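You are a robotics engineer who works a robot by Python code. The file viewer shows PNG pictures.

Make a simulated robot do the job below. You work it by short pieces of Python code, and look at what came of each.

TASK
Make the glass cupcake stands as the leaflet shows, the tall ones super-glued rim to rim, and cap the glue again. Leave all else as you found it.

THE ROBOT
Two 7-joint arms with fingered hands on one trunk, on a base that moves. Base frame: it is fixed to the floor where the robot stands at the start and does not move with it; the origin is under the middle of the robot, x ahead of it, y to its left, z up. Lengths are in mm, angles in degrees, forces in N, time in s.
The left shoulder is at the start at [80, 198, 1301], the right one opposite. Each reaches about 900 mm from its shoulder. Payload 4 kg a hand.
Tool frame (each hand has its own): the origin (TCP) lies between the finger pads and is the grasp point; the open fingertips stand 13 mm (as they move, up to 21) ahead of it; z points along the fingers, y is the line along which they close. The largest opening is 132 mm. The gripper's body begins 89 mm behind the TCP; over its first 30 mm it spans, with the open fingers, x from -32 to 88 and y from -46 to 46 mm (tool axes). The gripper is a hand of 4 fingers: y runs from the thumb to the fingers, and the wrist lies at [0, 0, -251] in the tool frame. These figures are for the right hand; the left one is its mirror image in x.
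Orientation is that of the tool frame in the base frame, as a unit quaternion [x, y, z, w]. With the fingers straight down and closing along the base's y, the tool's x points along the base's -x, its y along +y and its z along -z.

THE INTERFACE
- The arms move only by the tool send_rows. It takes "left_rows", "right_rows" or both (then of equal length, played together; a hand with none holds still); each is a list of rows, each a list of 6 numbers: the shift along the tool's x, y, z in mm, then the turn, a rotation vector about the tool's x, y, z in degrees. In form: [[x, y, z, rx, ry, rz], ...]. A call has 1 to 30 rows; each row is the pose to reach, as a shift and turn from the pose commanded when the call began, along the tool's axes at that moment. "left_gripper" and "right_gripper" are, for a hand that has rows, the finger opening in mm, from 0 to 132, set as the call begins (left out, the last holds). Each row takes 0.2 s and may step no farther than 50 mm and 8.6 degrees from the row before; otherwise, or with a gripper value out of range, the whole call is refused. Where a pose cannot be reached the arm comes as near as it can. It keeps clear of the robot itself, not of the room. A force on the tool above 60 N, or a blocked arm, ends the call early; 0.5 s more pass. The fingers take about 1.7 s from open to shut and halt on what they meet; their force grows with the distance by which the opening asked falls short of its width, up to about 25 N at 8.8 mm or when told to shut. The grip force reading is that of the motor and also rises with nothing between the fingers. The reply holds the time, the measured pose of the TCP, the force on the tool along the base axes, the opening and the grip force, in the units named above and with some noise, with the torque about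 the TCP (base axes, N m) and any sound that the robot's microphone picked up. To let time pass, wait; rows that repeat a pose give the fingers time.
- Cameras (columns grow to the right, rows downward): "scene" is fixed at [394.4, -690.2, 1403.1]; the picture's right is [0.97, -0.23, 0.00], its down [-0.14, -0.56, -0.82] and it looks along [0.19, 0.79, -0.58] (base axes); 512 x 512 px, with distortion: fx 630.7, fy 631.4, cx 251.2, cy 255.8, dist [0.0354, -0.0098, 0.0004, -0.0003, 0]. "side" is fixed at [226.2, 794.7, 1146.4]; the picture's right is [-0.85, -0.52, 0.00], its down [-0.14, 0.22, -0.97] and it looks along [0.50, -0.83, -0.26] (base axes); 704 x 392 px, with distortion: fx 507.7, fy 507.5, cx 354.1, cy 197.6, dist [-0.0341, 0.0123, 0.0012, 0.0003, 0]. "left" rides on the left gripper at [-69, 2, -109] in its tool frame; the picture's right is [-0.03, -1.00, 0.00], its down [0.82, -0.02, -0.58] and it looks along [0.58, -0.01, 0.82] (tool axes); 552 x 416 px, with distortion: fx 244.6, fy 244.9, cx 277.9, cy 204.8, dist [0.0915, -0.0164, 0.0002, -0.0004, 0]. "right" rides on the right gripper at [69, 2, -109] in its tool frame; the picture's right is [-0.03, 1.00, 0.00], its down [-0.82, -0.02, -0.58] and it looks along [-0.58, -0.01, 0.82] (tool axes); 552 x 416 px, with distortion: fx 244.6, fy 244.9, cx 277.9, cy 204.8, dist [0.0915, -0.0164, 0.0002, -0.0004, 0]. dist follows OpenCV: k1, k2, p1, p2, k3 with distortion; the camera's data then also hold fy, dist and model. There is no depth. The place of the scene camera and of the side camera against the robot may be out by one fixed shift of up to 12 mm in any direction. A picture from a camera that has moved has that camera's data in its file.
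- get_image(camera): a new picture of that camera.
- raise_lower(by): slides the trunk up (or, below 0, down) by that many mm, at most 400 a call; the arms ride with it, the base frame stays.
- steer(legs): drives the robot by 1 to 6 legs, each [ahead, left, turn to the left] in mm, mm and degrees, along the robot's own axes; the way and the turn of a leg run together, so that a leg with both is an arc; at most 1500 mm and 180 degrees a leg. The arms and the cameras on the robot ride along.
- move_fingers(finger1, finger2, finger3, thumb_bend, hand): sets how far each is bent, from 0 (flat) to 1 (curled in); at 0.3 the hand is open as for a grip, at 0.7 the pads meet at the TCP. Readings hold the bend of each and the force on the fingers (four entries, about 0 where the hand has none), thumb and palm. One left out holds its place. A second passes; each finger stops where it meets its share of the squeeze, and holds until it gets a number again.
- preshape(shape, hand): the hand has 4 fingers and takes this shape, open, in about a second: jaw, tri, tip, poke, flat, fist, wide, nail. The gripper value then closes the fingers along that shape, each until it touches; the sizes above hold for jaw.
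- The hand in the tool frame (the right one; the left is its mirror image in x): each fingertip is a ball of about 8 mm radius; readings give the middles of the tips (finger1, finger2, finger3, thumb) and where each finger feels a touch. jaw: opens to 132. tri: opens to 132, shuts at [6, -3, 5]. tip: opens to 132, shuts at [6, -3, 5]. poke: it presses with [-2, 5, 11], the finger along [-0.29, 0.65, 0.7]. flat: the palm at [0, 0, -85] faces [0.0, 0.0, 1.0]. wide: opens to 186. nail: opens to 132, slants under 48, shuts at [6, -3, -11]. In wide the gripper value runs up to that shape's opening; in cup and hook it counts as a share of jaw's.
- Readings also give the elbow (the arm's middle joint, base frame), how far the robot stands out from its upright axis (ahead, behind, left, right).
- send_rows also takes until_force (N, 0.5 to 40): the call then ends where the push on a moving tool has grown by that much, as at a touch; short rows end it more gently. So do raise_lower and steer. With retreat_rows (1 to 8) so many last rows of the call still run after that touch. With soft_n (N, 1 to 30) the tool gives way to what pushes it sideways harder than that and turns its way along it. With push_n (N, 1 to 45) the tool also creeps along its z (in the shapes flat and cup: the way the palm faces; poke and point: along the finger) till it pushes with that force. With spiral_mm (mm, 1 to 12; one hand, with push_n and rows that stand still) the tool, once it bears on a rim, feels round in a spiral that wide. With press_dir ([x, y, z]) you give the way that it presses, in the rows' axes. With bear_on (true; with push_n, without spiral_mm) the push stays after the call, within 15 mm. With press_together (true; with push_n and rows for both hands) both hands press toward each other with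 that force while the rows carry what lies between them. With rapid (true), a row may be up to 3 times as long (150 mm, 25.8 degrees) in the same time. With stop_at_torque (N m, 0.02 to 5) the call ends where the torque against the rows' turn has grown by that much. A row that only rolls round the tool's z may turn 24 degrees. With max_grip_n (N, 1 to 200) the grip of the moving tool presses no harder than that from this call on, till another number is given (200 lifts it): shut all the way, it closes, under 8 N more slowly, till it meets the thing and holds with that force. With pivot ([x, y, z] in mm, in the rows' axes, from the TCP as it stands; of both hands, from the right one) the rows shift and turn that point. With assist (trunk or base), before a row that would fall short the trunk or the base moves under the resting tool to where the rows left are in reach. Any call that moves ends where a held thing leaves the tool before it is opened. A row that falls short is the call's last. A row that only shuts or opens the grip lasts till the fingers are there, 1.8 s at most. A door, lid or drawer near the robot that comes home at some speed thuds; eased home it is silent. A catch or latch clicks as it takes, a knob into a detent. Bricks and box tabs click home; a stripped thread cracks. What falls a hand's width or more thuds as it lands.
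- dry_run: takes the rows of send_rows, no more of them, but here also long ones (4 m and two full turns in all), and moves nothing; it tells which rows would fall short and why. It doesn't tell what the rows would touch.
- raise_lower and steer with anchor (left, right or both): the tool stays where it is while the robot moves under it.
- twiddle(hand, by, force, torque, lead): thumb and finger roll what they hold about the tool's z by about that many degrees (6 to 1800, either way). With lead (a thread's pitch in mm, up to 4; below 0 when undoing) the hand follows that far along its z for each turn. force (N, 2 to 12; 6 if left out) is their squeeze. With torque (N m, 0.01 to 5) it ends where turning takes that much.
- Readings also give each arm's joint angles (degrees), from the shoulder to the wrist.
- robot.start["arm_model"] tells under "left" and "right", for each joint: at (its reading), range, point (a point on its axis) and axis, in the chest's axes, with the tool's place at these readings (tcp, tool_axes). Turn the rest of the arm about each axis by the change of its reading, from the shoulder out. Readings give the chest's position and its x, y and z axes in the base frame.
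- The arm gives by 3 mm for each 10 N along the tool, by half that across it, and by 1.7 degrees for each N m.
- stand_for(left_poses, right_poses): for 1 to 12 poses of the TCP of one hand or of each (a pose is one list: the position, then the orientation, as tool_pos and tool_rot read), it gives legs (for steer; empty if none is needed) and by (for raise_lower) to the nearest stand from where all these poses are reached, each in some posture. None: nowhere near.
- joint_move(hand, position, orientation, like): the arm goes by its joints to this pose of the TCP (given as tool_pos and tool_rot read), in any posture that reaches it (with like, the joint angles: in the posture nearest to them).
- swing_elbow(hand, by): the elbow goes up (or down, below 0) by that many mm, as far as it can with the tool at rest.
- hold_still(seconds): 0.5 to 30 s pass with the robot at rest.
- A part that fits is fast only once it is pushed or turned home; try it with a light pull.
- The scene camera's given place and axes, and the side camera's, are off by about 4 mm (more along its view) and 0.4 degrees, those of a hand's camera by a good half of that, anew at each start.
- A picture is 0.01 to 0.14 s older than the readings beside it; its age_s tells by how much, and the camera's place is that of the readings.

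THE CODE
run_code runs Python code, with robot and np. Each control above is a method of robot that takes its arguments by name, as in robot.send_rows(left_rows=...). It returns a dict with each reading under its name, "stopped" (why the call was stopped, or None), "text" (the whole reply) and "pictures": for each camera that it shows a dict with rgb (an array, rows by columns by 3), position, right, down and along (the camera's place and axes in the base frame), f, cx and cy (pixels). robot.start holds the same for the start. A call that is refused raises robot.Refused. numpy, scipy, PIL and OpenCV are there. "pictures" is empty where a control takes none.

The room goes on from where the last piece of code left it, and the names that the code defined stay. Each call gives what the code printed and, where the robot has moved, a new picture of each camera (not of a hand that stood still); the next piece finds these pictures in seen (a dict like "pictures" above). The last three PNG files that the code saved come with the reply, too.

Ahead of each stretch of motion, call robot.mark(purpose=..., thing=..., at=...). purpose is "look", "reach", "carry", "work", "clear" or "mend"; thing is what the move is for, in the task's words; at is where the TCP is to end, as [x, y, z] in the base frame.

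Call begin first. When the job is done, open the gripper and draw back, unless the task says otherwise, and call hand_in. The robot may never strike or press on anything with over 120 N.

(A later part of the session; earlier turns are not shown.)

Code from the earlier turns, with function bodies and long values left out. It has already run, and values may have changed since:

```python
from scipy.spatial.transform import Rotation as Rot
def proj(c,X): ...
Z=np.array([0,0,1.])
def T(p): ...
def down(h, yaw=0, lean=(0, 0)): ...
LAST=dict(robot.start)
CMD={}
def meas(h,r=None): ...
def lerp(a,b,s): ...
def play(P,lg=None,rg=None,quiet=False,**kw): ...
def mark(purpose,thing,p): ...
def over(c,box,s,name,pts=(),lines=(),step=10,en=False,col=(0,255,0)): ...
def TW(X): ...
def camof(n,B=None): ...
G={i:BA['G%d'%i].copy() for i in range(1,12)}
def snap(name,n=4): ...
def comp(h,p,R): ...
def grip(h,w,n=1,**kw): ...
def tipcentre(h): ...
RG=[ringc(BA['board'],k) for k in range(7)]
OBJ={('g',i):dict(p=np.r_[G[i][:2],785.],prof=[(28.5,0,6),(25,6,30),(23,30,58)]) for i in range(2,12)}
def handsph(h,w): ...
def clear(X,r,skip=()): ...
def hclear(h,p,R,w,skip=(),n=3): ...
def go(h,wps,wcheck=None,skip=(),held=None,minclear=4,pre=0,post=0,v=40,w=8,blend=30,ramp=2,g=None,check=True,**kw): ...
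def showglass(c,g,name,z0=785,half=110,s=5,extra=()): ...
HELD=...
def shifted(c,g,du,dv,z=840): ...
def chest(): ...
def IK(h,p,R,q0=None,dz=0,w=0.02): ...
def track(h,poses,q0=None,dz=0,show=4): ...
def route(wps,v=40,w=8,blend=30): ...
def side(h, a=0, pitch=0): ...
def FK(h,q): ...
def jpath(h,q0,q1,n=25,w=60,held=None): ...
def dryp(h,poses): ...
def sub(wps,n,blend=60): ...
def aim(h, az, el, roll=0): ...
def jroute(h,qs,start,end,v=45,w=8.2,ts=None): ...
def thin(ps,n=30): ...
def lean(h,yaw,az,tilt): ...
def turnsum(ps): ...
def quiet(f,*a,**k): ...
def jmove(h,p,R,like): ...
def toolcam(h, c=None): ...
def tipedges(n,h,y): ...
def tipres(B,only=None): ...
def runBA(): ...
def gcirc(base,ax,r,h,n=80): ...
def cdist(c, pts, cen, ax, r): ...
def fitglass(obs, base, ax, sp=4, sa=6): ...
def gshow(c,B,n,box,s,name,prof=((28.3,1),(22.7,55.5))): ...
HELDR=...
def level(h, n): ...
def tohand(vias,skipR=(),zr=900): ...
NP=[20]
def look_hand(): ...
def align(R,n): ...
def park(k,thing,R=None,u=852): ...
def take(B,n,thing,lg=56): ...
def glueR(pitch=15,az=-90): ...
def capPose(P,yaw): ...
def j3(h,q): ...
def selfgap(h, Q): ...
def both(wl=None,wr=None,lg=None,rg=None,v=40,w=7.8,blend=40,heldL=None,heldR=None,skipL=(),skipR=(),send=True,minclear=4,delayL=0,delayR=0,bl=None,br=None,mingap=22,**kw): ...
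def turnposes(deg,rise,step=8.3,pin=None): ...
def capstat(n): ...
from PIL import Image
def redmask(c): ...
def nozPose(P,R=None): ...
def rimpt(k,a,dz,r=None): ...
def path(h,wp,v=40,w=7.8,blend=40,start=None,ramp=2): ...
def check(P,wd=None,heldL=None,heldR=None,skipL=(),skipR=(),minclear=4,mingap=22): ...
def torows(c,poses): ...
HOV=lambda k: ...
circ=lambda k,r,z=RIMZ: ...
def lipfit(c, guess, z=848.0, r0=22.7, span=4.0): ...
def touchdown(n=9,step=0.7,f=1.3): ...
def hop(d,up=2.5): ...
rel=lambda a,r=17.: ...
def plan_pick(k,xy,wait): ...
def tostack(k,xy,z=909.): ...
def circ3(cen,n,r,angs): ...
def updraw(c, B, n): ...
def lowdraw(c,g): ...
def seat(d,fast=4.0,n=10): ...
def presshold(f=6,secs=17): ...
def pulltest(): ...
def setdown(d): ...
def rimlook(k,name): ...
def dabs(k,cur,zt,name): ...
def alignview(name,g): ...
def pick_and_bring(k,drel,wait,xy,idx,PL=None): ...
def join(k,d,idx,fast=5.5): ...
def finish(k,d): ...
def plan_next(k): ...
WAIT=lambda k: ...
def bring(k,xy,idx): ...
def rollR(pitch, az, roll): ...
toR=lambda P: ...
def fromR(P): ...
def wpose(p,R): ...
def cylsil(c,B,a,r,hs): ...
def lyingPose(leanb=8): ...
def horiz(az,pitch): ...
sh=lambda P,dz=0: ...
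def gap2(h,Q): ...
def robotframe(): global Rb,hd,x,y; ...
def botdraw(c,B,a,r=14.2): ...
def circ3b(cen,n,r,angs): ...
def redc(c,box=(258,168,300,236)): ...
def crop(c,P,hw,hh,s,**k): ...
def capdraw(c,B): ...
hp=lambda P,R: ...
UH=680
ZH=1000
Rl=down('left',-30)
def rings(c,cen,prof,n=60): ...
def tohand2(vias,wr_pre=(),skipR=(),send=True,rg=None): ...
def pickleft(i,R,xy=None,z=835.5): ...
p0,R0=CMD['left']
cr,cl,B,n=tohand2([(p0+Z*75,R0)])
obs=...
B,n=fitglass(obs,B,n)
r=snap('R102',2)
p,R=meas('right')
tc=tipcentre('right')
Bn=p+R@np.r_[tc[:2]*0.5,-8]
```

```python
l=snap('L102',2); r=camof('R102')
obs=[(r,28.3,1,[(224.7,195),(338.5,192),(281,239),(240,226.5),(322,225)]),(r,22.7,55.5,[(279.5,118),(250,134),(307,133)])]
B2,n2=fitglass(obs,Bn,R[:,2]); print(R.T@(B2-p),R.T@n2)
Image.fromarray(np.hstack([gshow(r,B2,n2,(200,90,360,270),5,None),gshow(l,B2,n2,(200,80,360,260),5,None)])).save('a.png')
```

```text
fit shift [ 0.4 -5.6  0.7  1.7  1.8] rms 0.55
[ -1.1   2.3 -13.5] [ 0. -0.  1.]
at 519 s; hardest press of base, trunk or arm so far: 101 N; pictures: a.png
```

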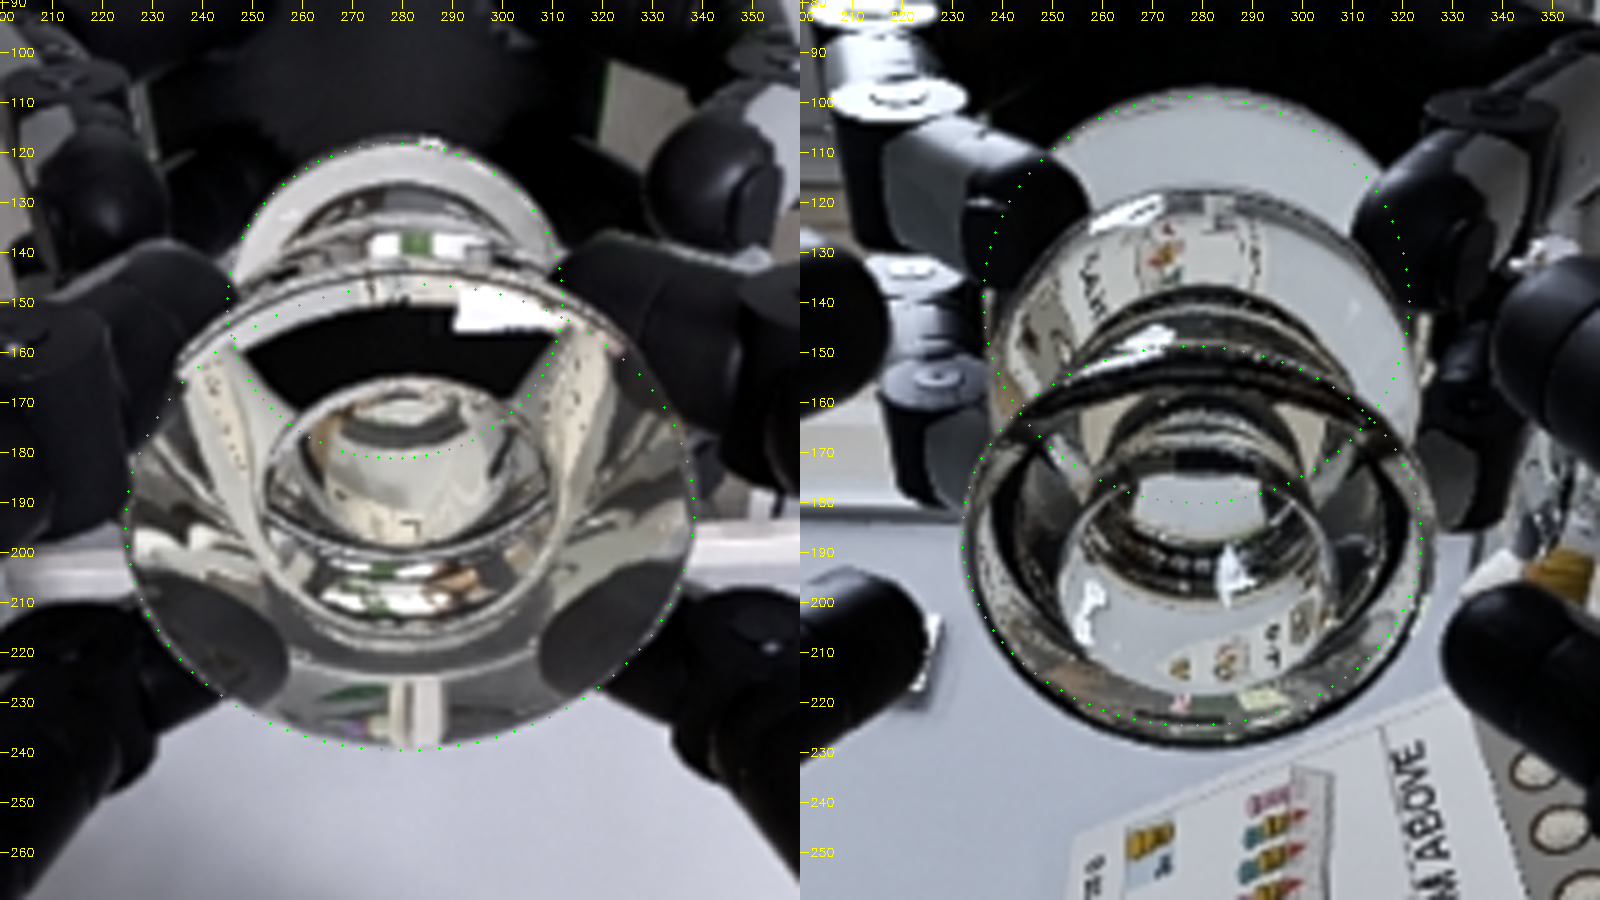

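```python
def toring(k,B2,n2,wl,lg=56,delayR=2,send=True,zl=22):
    global INH
    p,R=meas('right'); bt=R.T@(B2-p); nt=R.T@n2; INH=(bt,nt)
    Rd=down('right',0); nn=Rd@nt; rv=np.cross(nn,[0,0,-1.]); Rd=Rot.from_rotvec(rv).as_matrix()@Rd
    lip=np.r_[RG[k][:2],793.5+zl]; tgt=lip-Rd@(bt+nt*60.5)
    a=comp('right',tgt,Rd); p0,R0=CMD['right']
    w1=(p0+[0,-22,0],R0); w2=(np.r_[tgt[0]-4,min(tgt[1],170),960],lerp((p0,R0),a,0.8)[1]); w3=(a[0]+Z*35,a[1])
    P={'left':path('left',wl,blend=45),'right':path('right',[w1,w2,w3,a],blend=30,v=32,w=7.5)}
    ok,dm=check(P,wd={'left':lg},heldR=HELDR,minclear=8); print('gap2',[gap2(h,quiet(track,h,P[h])).min().round() for h in P])
    if not send: return P
    assert ok
    mark('carry','yellow glass',tgt-Z*zl)
    play(P,lg=lg); return tgt,Rd
def wleft(i,R,z=875):
    p0,R0=CMD['left']; a=comp('left',(G[i][0],G[i][1],z),R)
    return [(p0+[0,55,0],R0),(np.r_[a[0][:2]-[0,20],960],lerp((p0,R0),a,0.9)[1]),a]
Rl=down('left',0)
P=toring(4,B2,n2,wleft(4,Rl),send=False)
dm=[]
for i in range(len(P['left'])):
    X=[]
    for h,hd,w_ in(('left',None,56),('right',HELDR,32)):
        p,R=P[h][i]; S=handsph(h,w_); S=S if hd is None else np.vstack([S,hd]); X.append((p+S[:,:3]@R.T,S[:,3]))
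    dm.append((np.linalg.norm(X[0][0][:,None]-X[1][0][None],axis=2)-X[0][1][:,None]-X[1][1][None]).min())
print(np.round(dm))
```

```text
left 16 rows [(24.9, ('g', 4)), (25.1, 'rack'), (47.2, ('g', 8))] column gap 67 end q [   3.   -6.   52.   52.   41. -121.  -51.]
right 16 rows [(17.3, 'table'), (32.2, ('g', 8)), (32.3, ('g', 6))] column gap 47 end q [ -26.   -8.   39.   71.   44. -123.  -20.]
hand to hand min 10.0 at row 0 end 118.0
['every row is in reach']
gap2 [np.float64(58.0), np.float64(48.0)]
[ 10.  37.  62.  69.  75.  83.  91. 101. 112. 120. 123. 123. 120. 115. 117. 118.]
at 519 s; hardest press of base, trunk or arm so far: 101 N; pictures: scene, side
```

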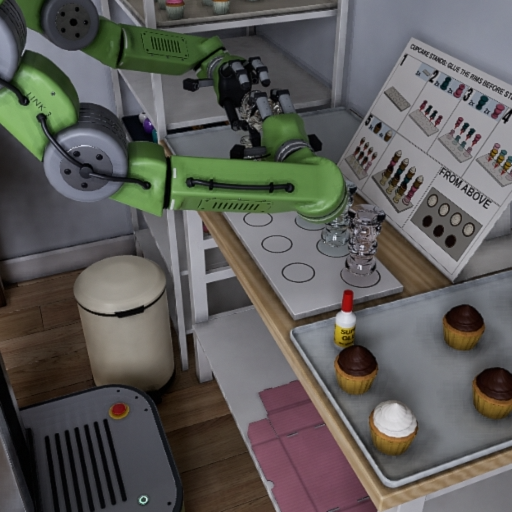

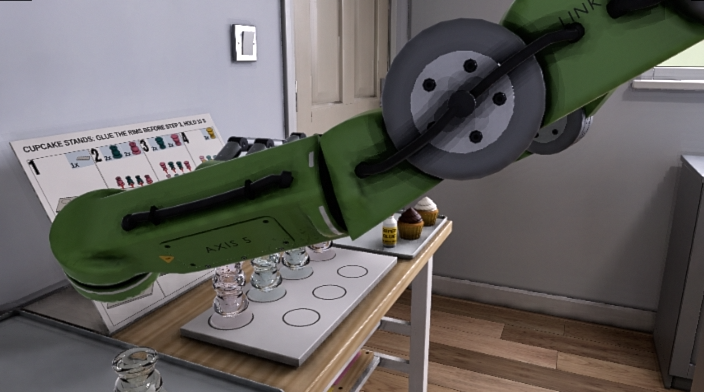

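```python
tgt,Rd=toring(4,B2,n2,wleft(4,Rl),zl=14)
def ringview(k,idx):
    r=snap('R%d'%idx,2); s=snap('S%d'%idx,2); d=snap('D%d'%idx,2)
    p,R=meas('right'); bt,nt=INH; Bf=p+R@bt; nf=R@nt; lip=Bf+nf*60.5
    print('lip',lip,'ring',RG[k],'axis',nf*100)
    gl=lambda c:[proj(c,TW(gcirc(Bf,nf,rr,h))) for rr,h in((28.3,1),(22.7,55.5))]+rings(c,RG[k],[(31,793.5)],50)
    Image.fromarray(np.hstack([over(r,(200,80,360,260),4,None,lines=gl(r),en=True),crop(s,(*RG[k][:2],830),36,36,10,lines=gl(s)),crop(d,(*RG[k][:2],830),36,36,10,lines=gl(d))])).save('a.png')
    return lip
lip=ringview(4,103)
l=snap('L103',2); showglass(l,G[4],'b.png',half=70,s=5);
```

```text
left 16 rows [(24.9, ('g', 4)), (25.1, 'rack'), (47.2, ('g', 8))] column gap 67 end q [   3.   -6.   52.   52.   41. -121.  -51.]
right 16 rows [(9.3, 'table'), (32.2, ('g', 8)), (32.3, ('g', 6))] column gap 47 end q [ -26.   -8.   38.   70.   43. -122.  -22.]
hand to hand min 10.0 at row 0 end 119.0
['every row is in reach']
gap2 [np.float64(58.0), np.float64(48.0)]
t 522.8 stopped: None []
  left pos [743.8 416.2 875.9] err [ 3.3  0.9 -1.5] rot err 0.40 F [ 0.4 -0.1 -0.4] w 56.0 gf 0.0 ff [0.0, 0.0, 0.0, 0.0, 0.1, 0.0] 
     q [3.2, -5.2, 51.8, 50.7, 41.5, -120.3, -52.2] elbow [ 435.2  398.8 1126. ]
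  right pos [668.3 183.5 856.5] err [-2.6 -0.9  0.2] rot err 0.54 F [ 0.4 -0.6  0.7] w 31.9 gf 13.6 ff [15.2, 13.6, 13.5, 0.0, 14.2, 0.0] 
     q [-26.5, -9.0, 40.0, 69.3, 42.7, -121.7, -21.6] elbow [ 385.8   39.9 1091.1]
lip [668.6 185.1 809.6] ring [670.3 186.1 793.2] axis [  -0.9   -0.4 -100. ]
at 523 s; hardest press of base, trunk or arm so far: 101 N; pictures: scene, right, left, side, b.png
```

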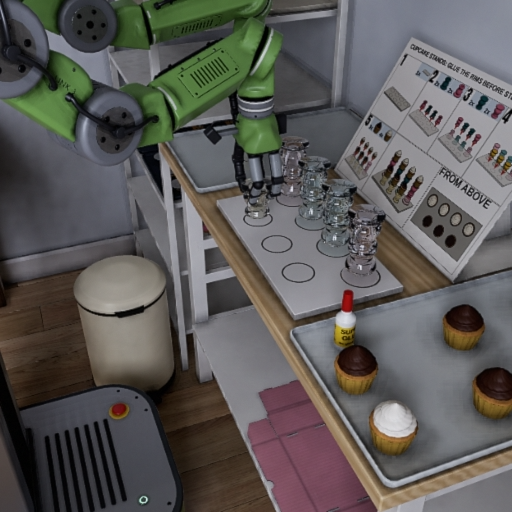

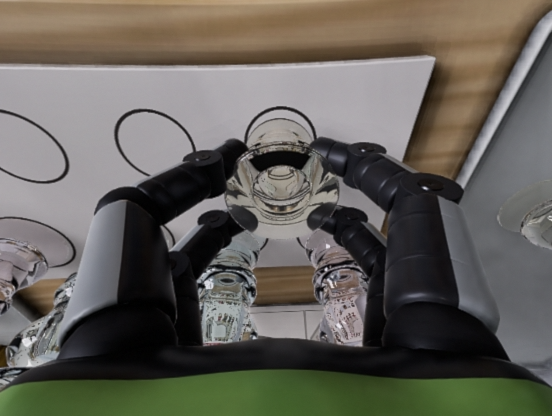

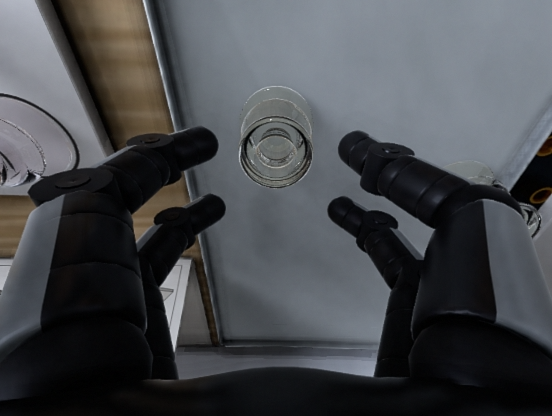

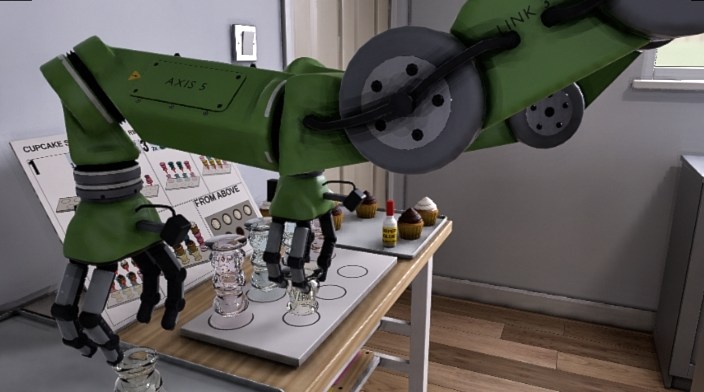

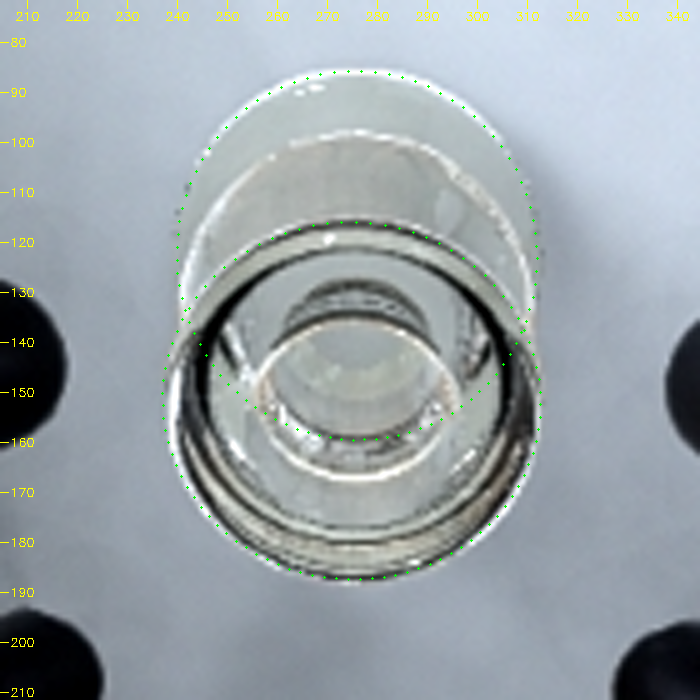

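View a.png

```text
The path a.png is not an absolute path, it should start with `/`. Maybe you meant /a.png?
```

```python
Image.open('a.png').save('c.png')
```

```text
at 523 s; hardest press of base, trunk or arm so far: 101 N; pictures: none, as the robot has not moved
```

```python
lip=ringview(4,103)
```

```text
lip [668.6 185.1 809.6] ring [670.3 186.1 793.2] axis [  -0.9   -0.4 -100. ]
at 523 s; hardest press of base, trunk or arm so far: 101 N; pictures: none, as the robot has not moved
```

```python
def ringview(k,idx):
    r=snap('R%d'%idx,2); s=snap('S%d'%idx,2); d=snap('D%d'%idx,2)
    p,R=meas('right'); bt,nt=INH; Bf=p+R@bt; nf=R@nt; lip=Bf+nf*60.5
    print('lip',lip,'ring',RG[k],'axis',nf*100)
    gl=lambda c:[proj(c,TW(gcirc(Bf,nf,rr,h))) for rr,h in((28.3,1),(22.7,55.5))]+rings(c,RG[k],[(31,793.5)],50)
    Image.fromarray(np.hstack([over(r,(210,90,350,250),4,None,lines=gl(r),en=True),crop(s,(*RG[k][:2],830),28,32,10,lines=gl(s)),crop(d,(*RG[k][:2],830),28,32,10,lines=gl(d))])).save('a.png')
    return lip
lip=ringview(4,103)
```

```text
lip [668.6 185.1 809.6] ring [670.3 186.1 793.2] axis [  -0.9   -0.4 -100. ]
at 523 s; hardest press of base, trunk or arm so far: 101 N; pictures: a.png
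```

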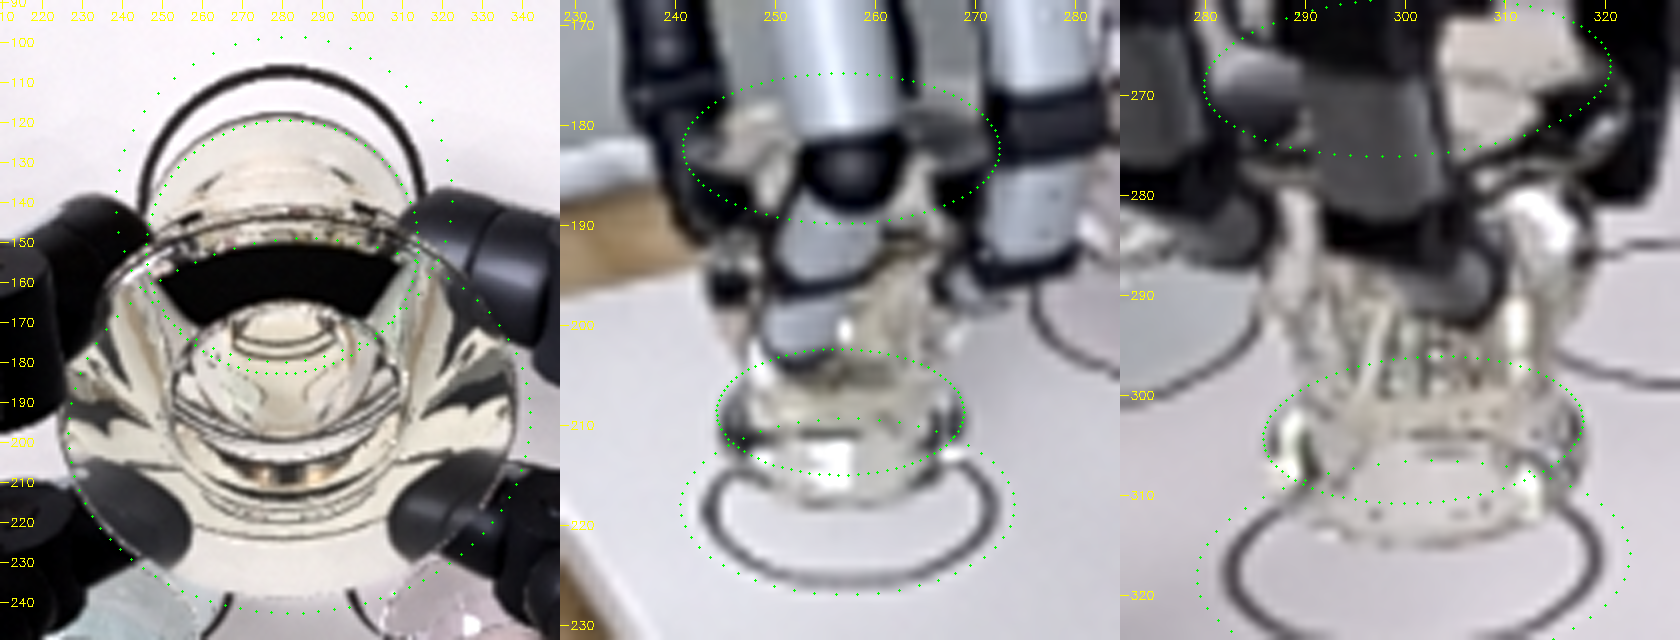

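```python
def seat2(d,fast,n=10,f=2.5):
    p,R=CMD['right']; d=np.r_[d,0.]
    poses=[(p+d*0.5-Z*fast*0.35,R),(p+d*0.9-Z*fast*0.7,R),(p+d-Z*fast,R)]+[(p+d-Z*(fast+1.2*(i+1)),R) for i in range(n)]
    return play({'right':poses},until_force=f)
seat2(RG[4][:2]-lip[:2],12)
lip=ringview(4,104)
```

```text
t 524.9 stopped: stopped in row 8 (right hand): the force on the tool changed by as much as was asked; the commanded pose now lies on the row's line, as far along as the tool got []
  right pos [670.3 184.8 842.1] err [0. 0. 0.] rot err 0.00 F [-0.  -0.2  0.1] w 32.2 gf 13.6 ff [17.0, 14.7, 14.6, 0.0, 15.3, 0.0] 
     q [-26.6, -7.7, 37.9, 68.0, 40.8, -118.5, -23.4] elbow [ 386.5   39.7 1087.9]
lip [670.6 186.4 795.2] ring [670.3 186.1 793.2] axis [  -0.7   -0.4 -100. ]
at 525 s; hardest press of base, trunk or arm so far: 101 N; pictures: scene, right, side, a.png
```

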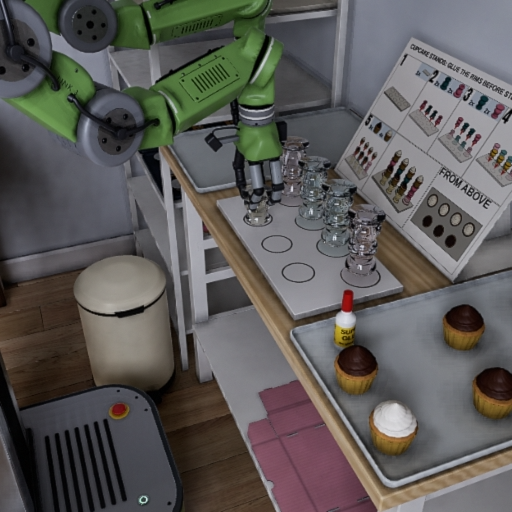

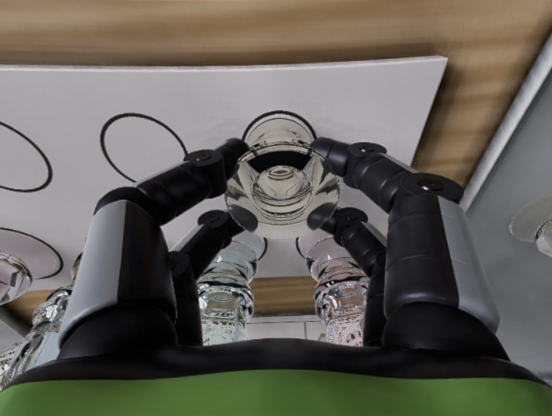

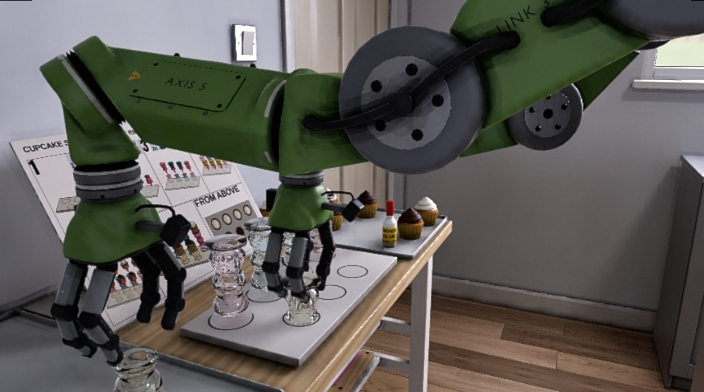

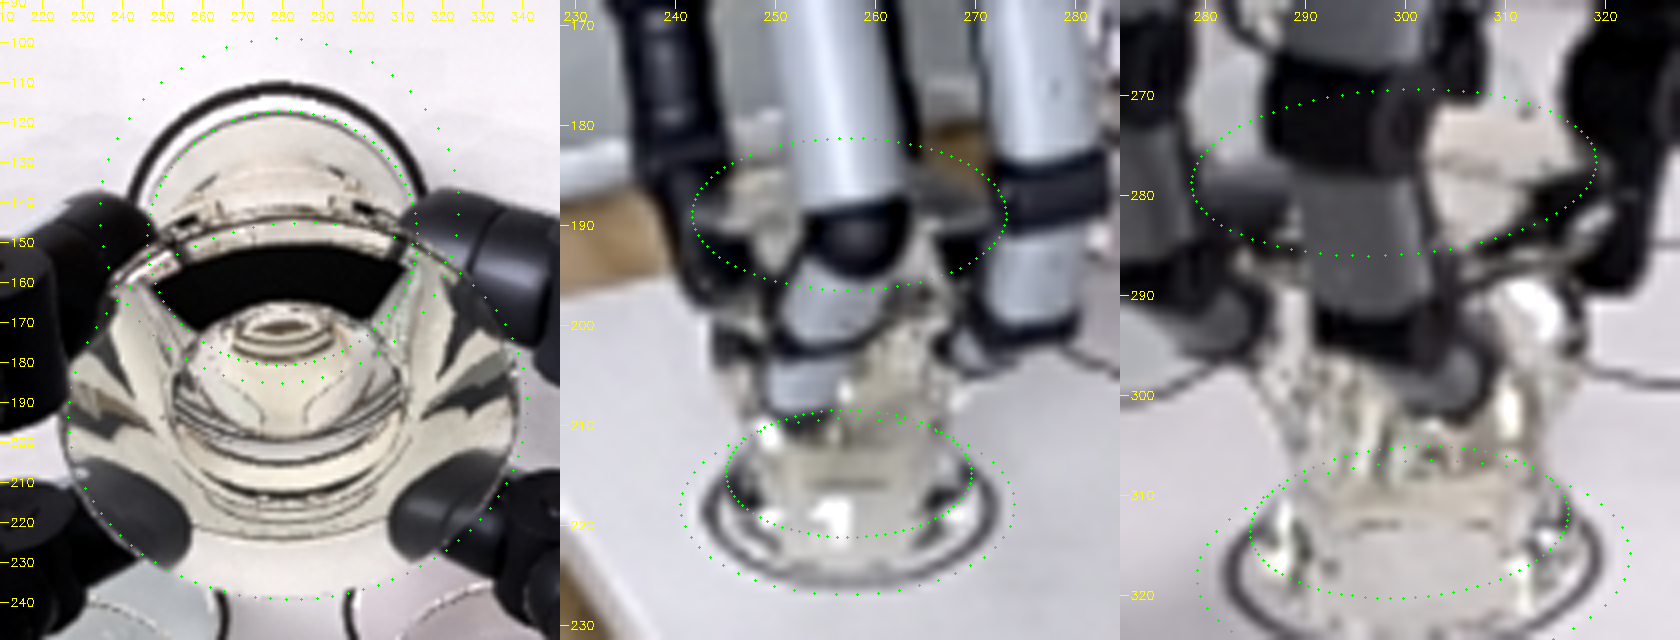

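```python
mark('clear','yellow glass',(670,186,900))
grip('right',64)
YP=[(23,0,30),(25,30,52),(28.5,52,61)]
OBJ[('y',4)]=dict(p=np.r_[RG[4][:2],793.5],prof=YP)
mark('reach','yellow glass',(G[4][0],G[4][1],835.5))
pickleft(4,Rl)
mark('carry','yellow glass',(UH,225,ZH))
p0,R0=CMD['left']; pr,Rr0=CMD['right']
NP[0]=104
cr,cl,B,n=tohand2([(p0+Z*85,R0)],wr_pre=[(pr+Z*75,Rr0)],skipR=[('y',4)],rg=None)
```

```text
t 526.4 stopped: None []
  right pos [670.7 184.3 841.6] err [ 0.4 -0.5 -0.5] rot err 0.16 F [ 0.  -0.6  0.2] w 64.1 gf 0.1 ff [0.0, 0.0, 0.0, 0.0, 0.0, 0.0] 
     q [-26.5, -7.7, 37.7, 68.0, 40.7, -118.2, -23.6] elbow [ 387.1   39.3 1087.4]
   tips [[18.4, 40.6, 5.3], [-17.9, 40.5, 4.9], [-18.4, -39.0, 4.6], [17.7, -39.9, 4.7]]
5 rows; clearance [(37.2, 'table'), (88.9, ('g', 5)), (93.5, ('g', 8))] | every row is in reach
t 530.0 stopped: None []
  left pos [743.  416.6 835.8] err [ 3.2  1.9 -1.2] rot err 0.42 F [ 0.3 -0.9  0.3] w 20.6 gf 9.5 ff [10.8, 12.0, 11.5, 0.0, 8.4, 0.0] 
     q [3.0, -3.2, 45.5, 49.6, 36.7, -112.0, -56.5] elbow [ 435.9  397.1 1114.1]
   tips [[-17.9, 16.9, 4.4], [18.4, 18.3, 4.8], [18.4, -17.2, 4.7], [-19.1, -15.2, 4.2]]
[ 0.7  0.4 25.1] [[-13.4, 13.8, 10.8], [14.4, 16.6, 9.0], [13.1, -14.0, 11.5], [-16.7, -14.8, -5.3]]
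left 16 rows [(37.3, 'rack'), (39.9, ('g', 8)), (79.0, ('g', 6))] column gap 64 end q [  12.  -16.   60.   29.  131. -127.  -62.]
right 16 rows [(33.1, ('g', 8)), (33.7, ('g', 6)), (35.0, ('g', 7))] column gap 53 end q [  17.   -8.   39.   48.  137. -135.  -50.]
hand to hand min 27.0 at row 15 end 27.0
['every row is in reach']
gap2 [np.float64(56.0), np.float64(51.0)]
t 533.7 stopped: None []
  left pos [680.1 226.3 999.3] err [ 3.3  3.1 -1.9] rot err 0.50 F [ 0.1  0.8 -1.7] w 20.5 gf 13.6 ff [11.2, 14.6, 15.5, 0.0, 11.2, 0.0] 
     q [12.6, -13.9, 59.3, 27.3, 131.8, -128.1, -62.2] elbow [ 407.4  417.4 1126.1]
  right pos [679.2 137.7 998.9] err [-0.8 -1.2 -1.1] rot err 0.38 F [0.8 0.4 0.6] w 64.1 gf 0.1 ff [0.0, 0.1, 0.0, 0.1, 0.0, 0.1] 
     q [16.8, -8.2, 41.2, 46.0, 137.5, -135.5, -50.9] elbow [ 398.2  -31.8 1092.8]
[ 0.6  0.  24.8] [[-18.3, 15.8, 3.6], [18.1, 17.8, 5.0], [17.4, -18.0, 5.6], [-19.1, -15.2, 4.2]]
[680.2 176.3 999.3]
at 534 s; hardest press of base, trunk or arm so far: 101 N; pictures: scene, right, left, side, a.png
```

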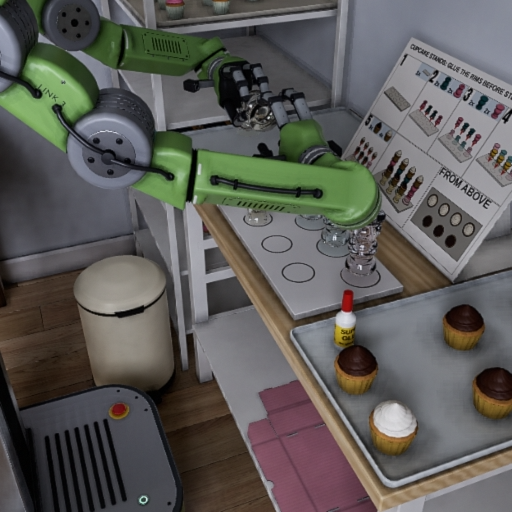

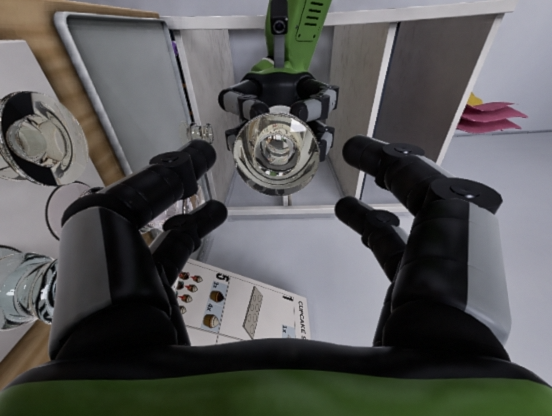

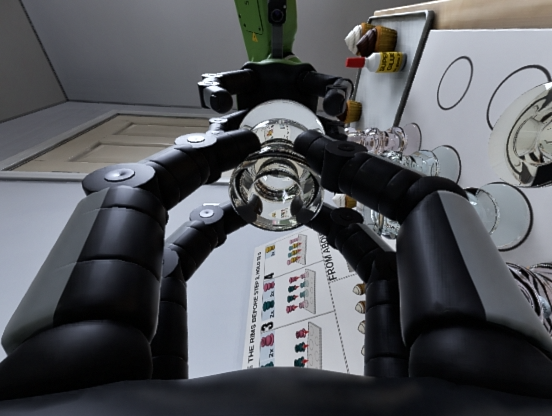

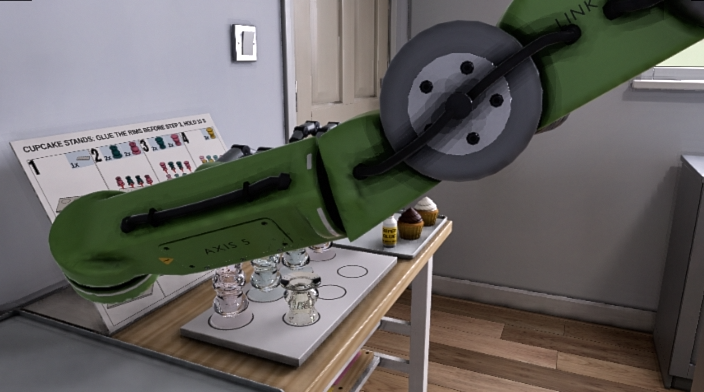

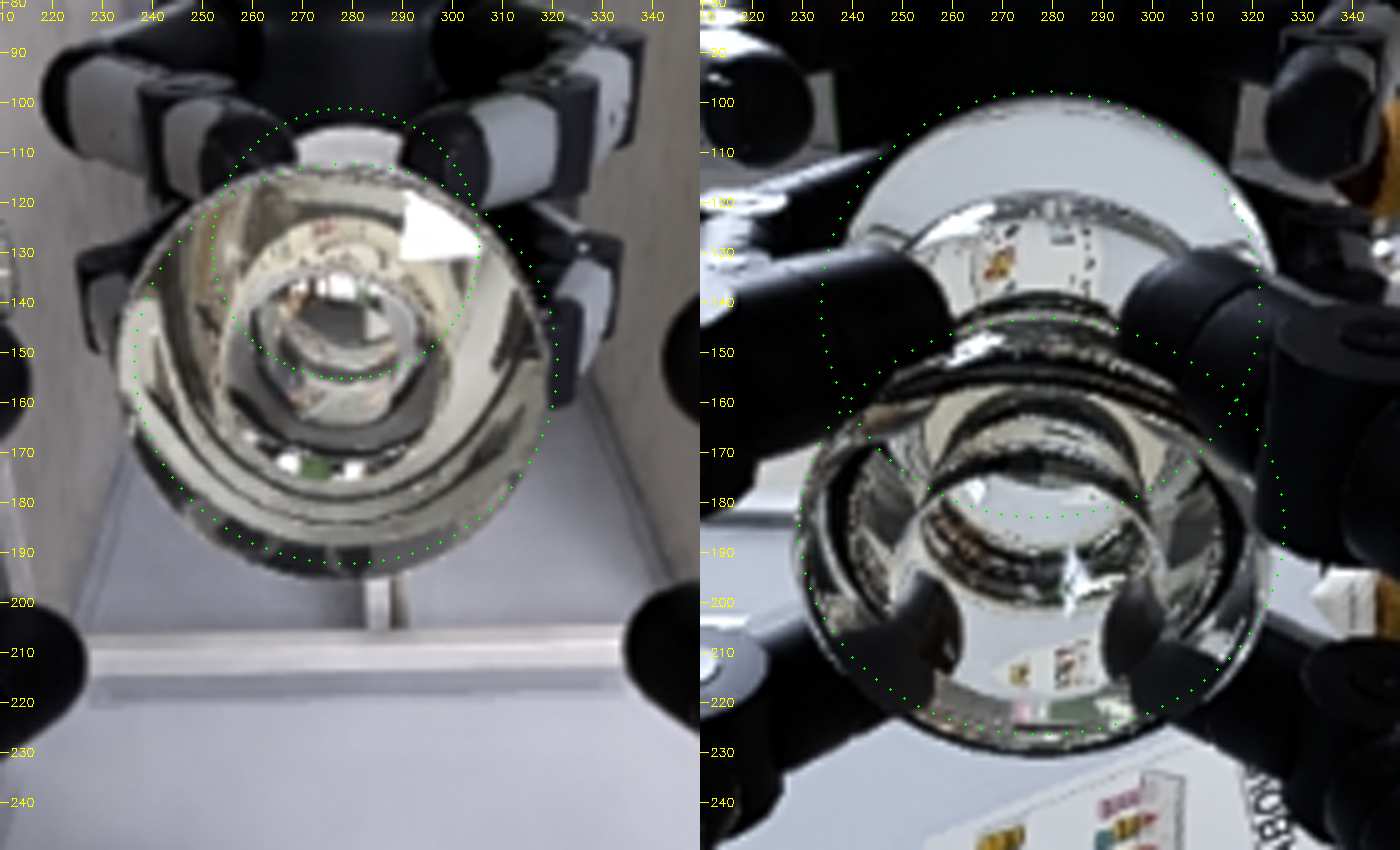

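```python
obs=[(cr,28.3,1,[(232.7,153),(319.8,153),(277,111.8),(277,195.3)]),(cl,28.3,1,[(281,98.6),(238.5,128),(323.8,131)]),(cl,22.7,55.5,[(228.5,190),(323.5,190),(277,230.3)])]
B,n=fitglass(obs,B,n); print(B,n*100)
take(B,n,'yellow glass')
r=snap('R106',2); l=snap('L106',2)
p,R=meas('right'); tc=tipcentre('right')
Bn=p+R@np.array([-0.5,1.5,-12]); 
Image.fromarray(np.hstack([gshow(r,Bn,R[:,2],(200,90,360,270),5,None),gshow(l,Bn,R[:,2],(200,80,360,260),5,None)])).save('a.png')
```

```text
fit shift [ 3.7 -0.7  0.3 -2.7 -5. ] rms 0.97
[680.1 175.8 997.4] [ 9.  99.5  5.1]
5 rows; clearance [(34.3, ('g', 6)), (40.4, ('g', 1)), (47.8, ('g', 7))] | every row is in reach
t 537.7 stopped: None []
  right pos [682.  184.1 998.9] err [ 0.3 -0.9  0. ] rot err 0.55 F [-0.5  3.1  0. ] w 34.0 gf 14.1 ff [13.2, 11.5, 11.1, 0.1, 12.4, 0.0] 
     q [10.4, -13.9, 40.3, 51.9, 131.4, -117.6, -61.9] elbow [ 370.9  -17.9 1084.7]
   tips [[19.0, 22.2, 4.0], [-18.2, 19.2, 4.1], [-17.4, -19.7, 3.8], [19.3, -26.4, 4.4]]
[[16.7, 21.8, 3.2], [-15.6, 20.8, -0.5], [-15.5, -22.3, -1.4], [15.5, -25.4, -5.8]] [ 3.5 -1.3 28.9]
t 539.2 stopped: None []
  left pos [ 680.3  226.3 1000.4] err [ 3.5  3.2 -0.8] rot err 0.49 F [ 1.  -0.2 -0.9] w 57.6 gf 0.0 ff [0.1, 0.0, 0.0, 0.0, 0.1, 0.0] 
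     q [12.6, -14.0, 59.5, 27.4, 131.9, -128.1, -62.1] elbow [ 405.2  413.9 1128.7]
   tips [[-18.2, 34.7, 4.4], [18.0, 35.9, 4.9], [17.9, -36.4, 4.9], [-19.4, -37.2, 4.8]]
t 539.2 stopped: None []
  right pos [680.5 182.7 998.5] err [-1.2 -2.3 -0.4] rot err 0.35 F [-0.7 -0.3  0.3] w 34.0 gf 14.3 ff [13.6, 11.8, 12.7, 0.0, 12.5, 0.0] 
     q [10.6, -14.1, 40.5, 52.1, 131.2, -117.6, -61.9] elbow [ 370.9  -17.9 1084.7]
[[19.0, 22.2, 4.0], [-18.2, 19.2, 4.1], [-17.4, -19.7, 3.8], [19.3, -26.4, 4.4]] [[16.0, 20.5, 2.5], [-15.1, 20.9, -0.2], [-15.6, -19.8, 3.1], [17.4, -25.6, -4.6]] [ 3.5 -1.3 28.9]
at 539 s; hardest press of base, trunk or arm so far: 101 N; pictures: scene, right, left, side, a.png
```

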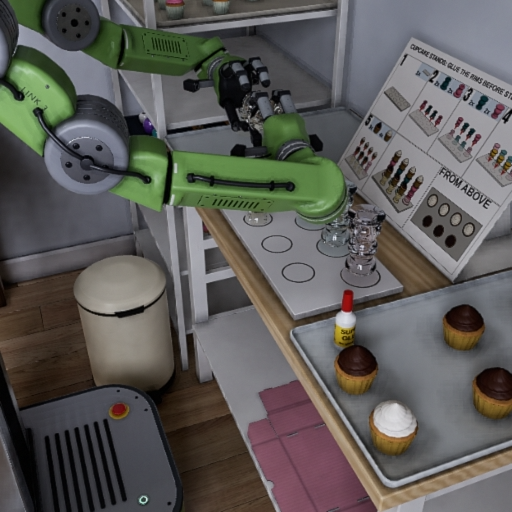

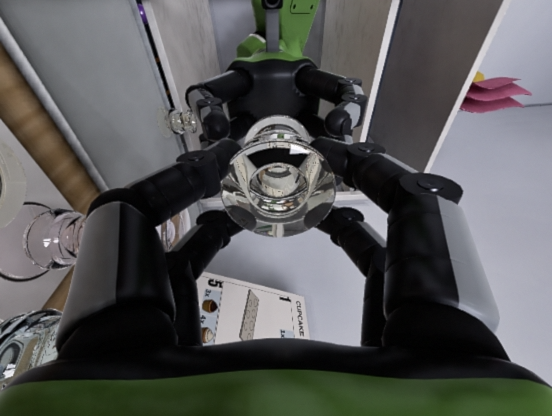

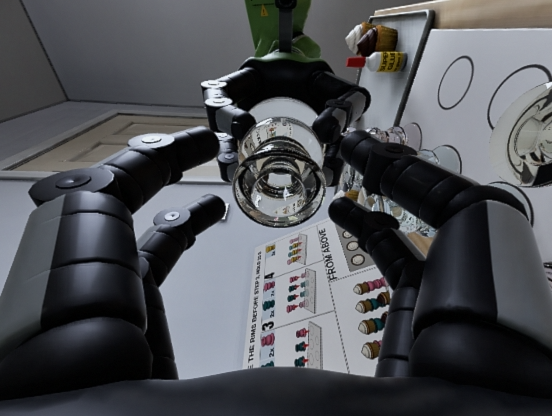

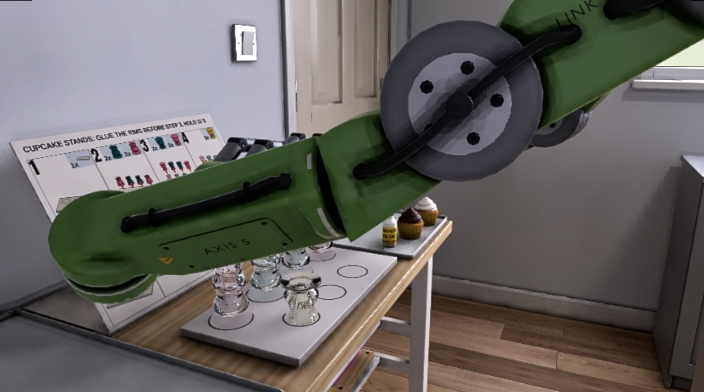

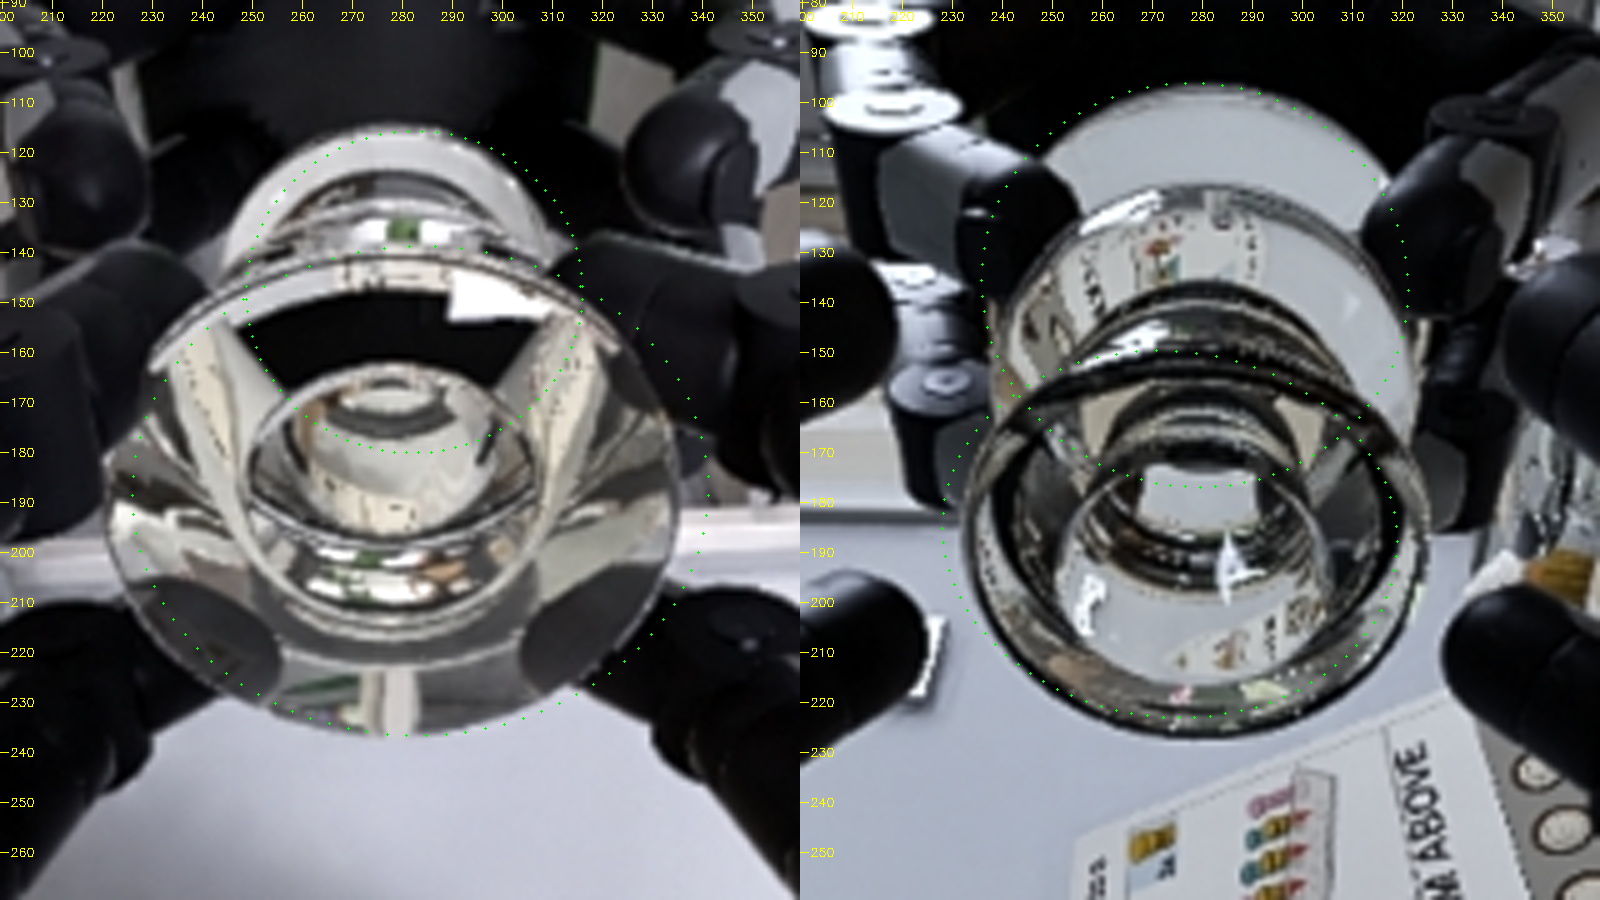

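```python
r=camof('R106')
obs=[(r,28.3,1,[(220.2,193),(335.8,190),(278,237.2),(237,225),(319,222.5)]),(r,22.7,55.5,[(277.5,115),(247,133),(306,130)])]
B2,n2=fitglass(obs,Bn,R[:,2]); print(R.T@(B2-p),R.T@n2*100)
Image.fromarray(np.hstack([gshow(r,B2,n2,(200,90,360,270),4,None),gshow(l,B2,n2,(200,80,360,260),4,None)])).save('a.png')
R5=down('left',0,(0,5))
p0,R0=CMD['left']; a=comp('left',np.array([G[5][0],G[5][1],835.5])-R5[:,2]*40,R5)
wl5=[(p0+[0,50,0],R0),(np.array([735,440,965.]),lerp((p0,R0),a,0.9)[1]),(a[0]+[-6,-14,35],a[1]),a]
P=toring(5,B2,n2,wl5,send=False,zl=14)
Q=track('left',P['left'],show=5)
print(hclear('left',np.array([G[5][0],G[5][1],835.5]),R5,56,skip=[('g',5)]))
print(robot.dry_run(left_rows=torows(CMD['left'],thin(P['left']+[comp('left',(G[5][0],G[5][1],835.5),R5)])))['text'])
```

```text
fit shift [-0.7 -0.8 -3.3  0.6  1.2] rms 0.53
[ -0.8  -1.2 -13. ] [  2.1  -1.1 100. ]
left 18 rows [(24.1, 'rack'), (24.4, ('g', 5)), (46.7, ('g', 8))] column gap 67 end q [  17.   17.   34.   42.   31. -112.  -71.]
right 18 rows [(8.4, 'table'), (17.4, ('y', 4)), (31.5, ('g', 6))] column gap 36 end q [ -15.  -16.   44.   72.   42. -122.  -32.]
hand to hand min 10.0 at row 0 end 333.0
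['every row is in reach']
gap2 [np.float64(57.0), np.float64(36.0)]
left max err [0. 0.] max step [3.7 6.4 7.4 2.7 9.4 7.1 6.4]
     [  14.1  -14.8   60.2   27.4  132.4 -129.9  -60.9]
     [  21.7  -14.4   68.4   32.4  115.8 -138.3  -50.1]
     [  17.6  -13.7   72.1   42.7   89.5 -139.9  -44.4]
     [  10.2   -6.7   63.2   51.    57.3 -138.   -46.4]
     [  17.    17.3   33.9   42.4   31.4 -111.8  -71. ]
[(22.7, 'rack'), (32.9, 'table'), (218.2, 'leaflet')]
every row is in reach
left fingertips at the last pose, as now bent (base frame): [[704.0, 632.0, 826.0], [740.0, 636.0, 826.0], [731.0, 708.0, 832.0], [694.0, 703.0, 832.0]]
at 539 s; hardest press of base, trunk or arm so far: 101 N; pictures: scene, side, a.png
```

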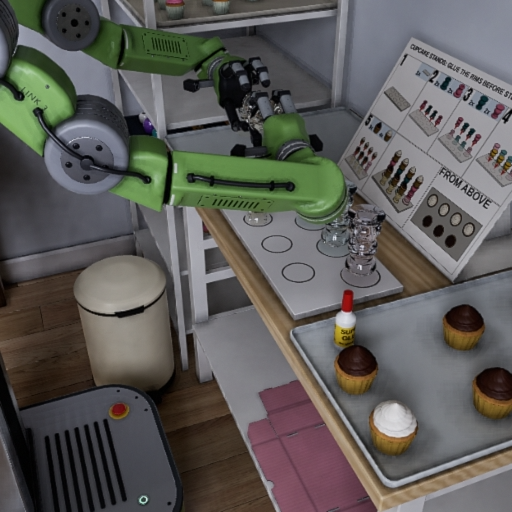

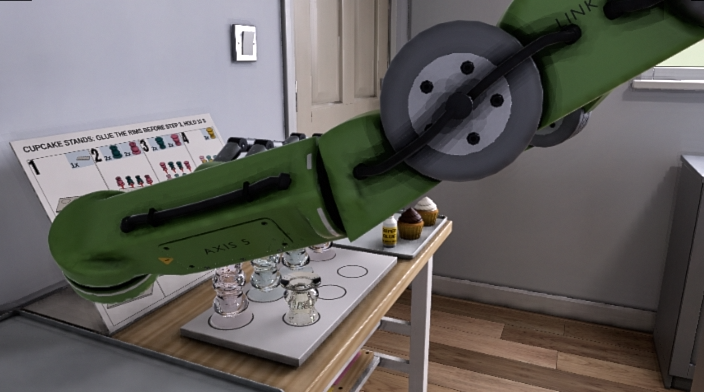

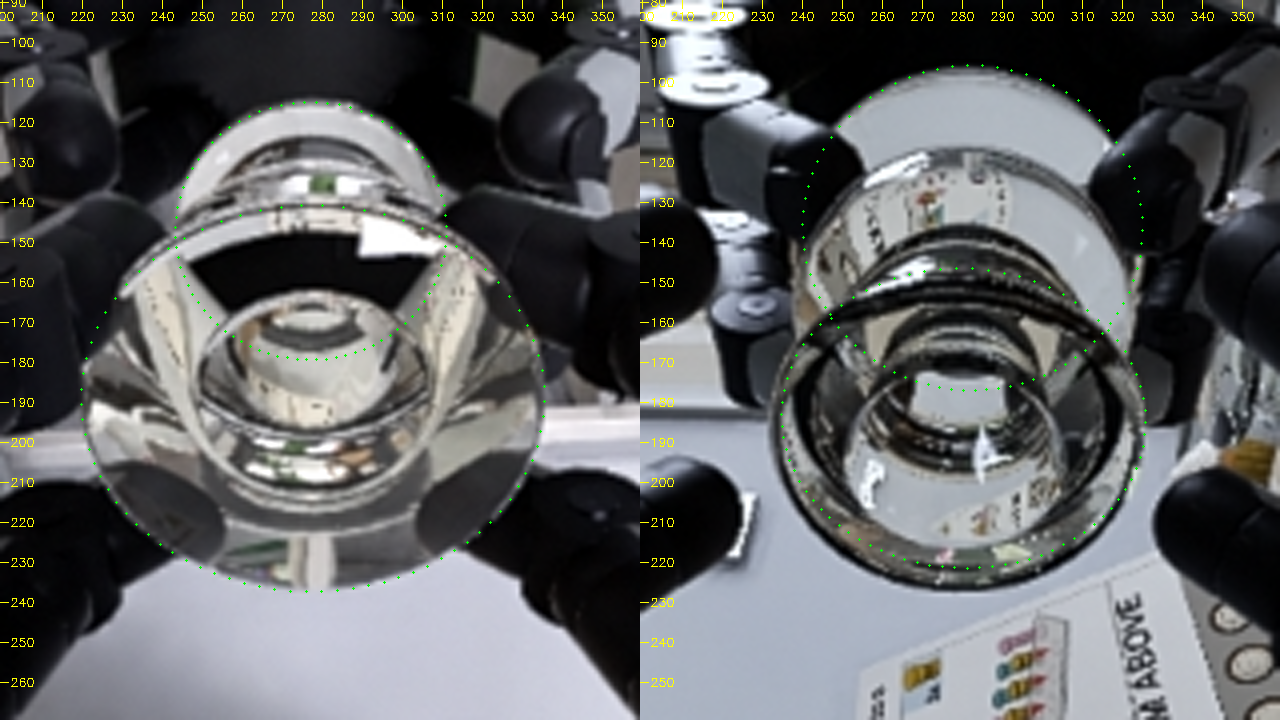

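```python
tgt,Rd=toring(5,B2,n2,wl5,zl=14)
lip=ringview(5,107)
l=snap('L107',2); showglass(l,G[5],'b.png',half=70,s=5);
```

```text
left 18 rows [(24.1, 'rack'), (24.4, ('g', 5)), (46.7, ('g', 8))] column gap 67 end q [  17.   17.   34.   42.   31. -112.  -71.]
right 18 rows [(8.4, 'table'), (17.4, ('y', 4)), (31.5, ('g', 6))] column gap 36 end q [ -15.  -16.   44.   72.   42. -122.  -32.]
hand to hand min 10.0 at row 0 end 333.0
['every row is in reach']
gap2 [np.float64(57.0), np.float64(36.0)]
t 543.3 stopped: None []
  left pos [797.  568.1 873.7] err [ 3.9  0.2 -2.4] rot err 0.50 F [-0.6 -0.4 -0.8] w 57.4 gf 0.2 ff [0.1, 0.0, 0.0, 0.1, 0.0, 0.0] 
     q [17.3, 18.4, 33.0, 41.7, 31.6, -111.5, -71.5] elbow [ 500.2  454.4 1142.3]
  right pos [672.6  98.8 854. ] err [ 1.1 -1.2 -1.4] rot err 0.40 F [ 0.6 -0.1  0.2] w 33.9 gf 14.1 ff [16.5, 12.9, 13.0, 0.0, 13.3, 0.0] 
     q [-15.0, -16.4, 45.0, 71.4, 42.3, -121.6, -32.9] elbow [ 365.7   16.  1087.9]
lip [673.4  97.6 806.5] ring [670.8  96.2 793.2] axis [   0.6    0.5 -100. ]
at 543 s; hardest press of base, trunk or arm so far: 101 N; pictures: scene, right, left, side, a.png, b.png
```

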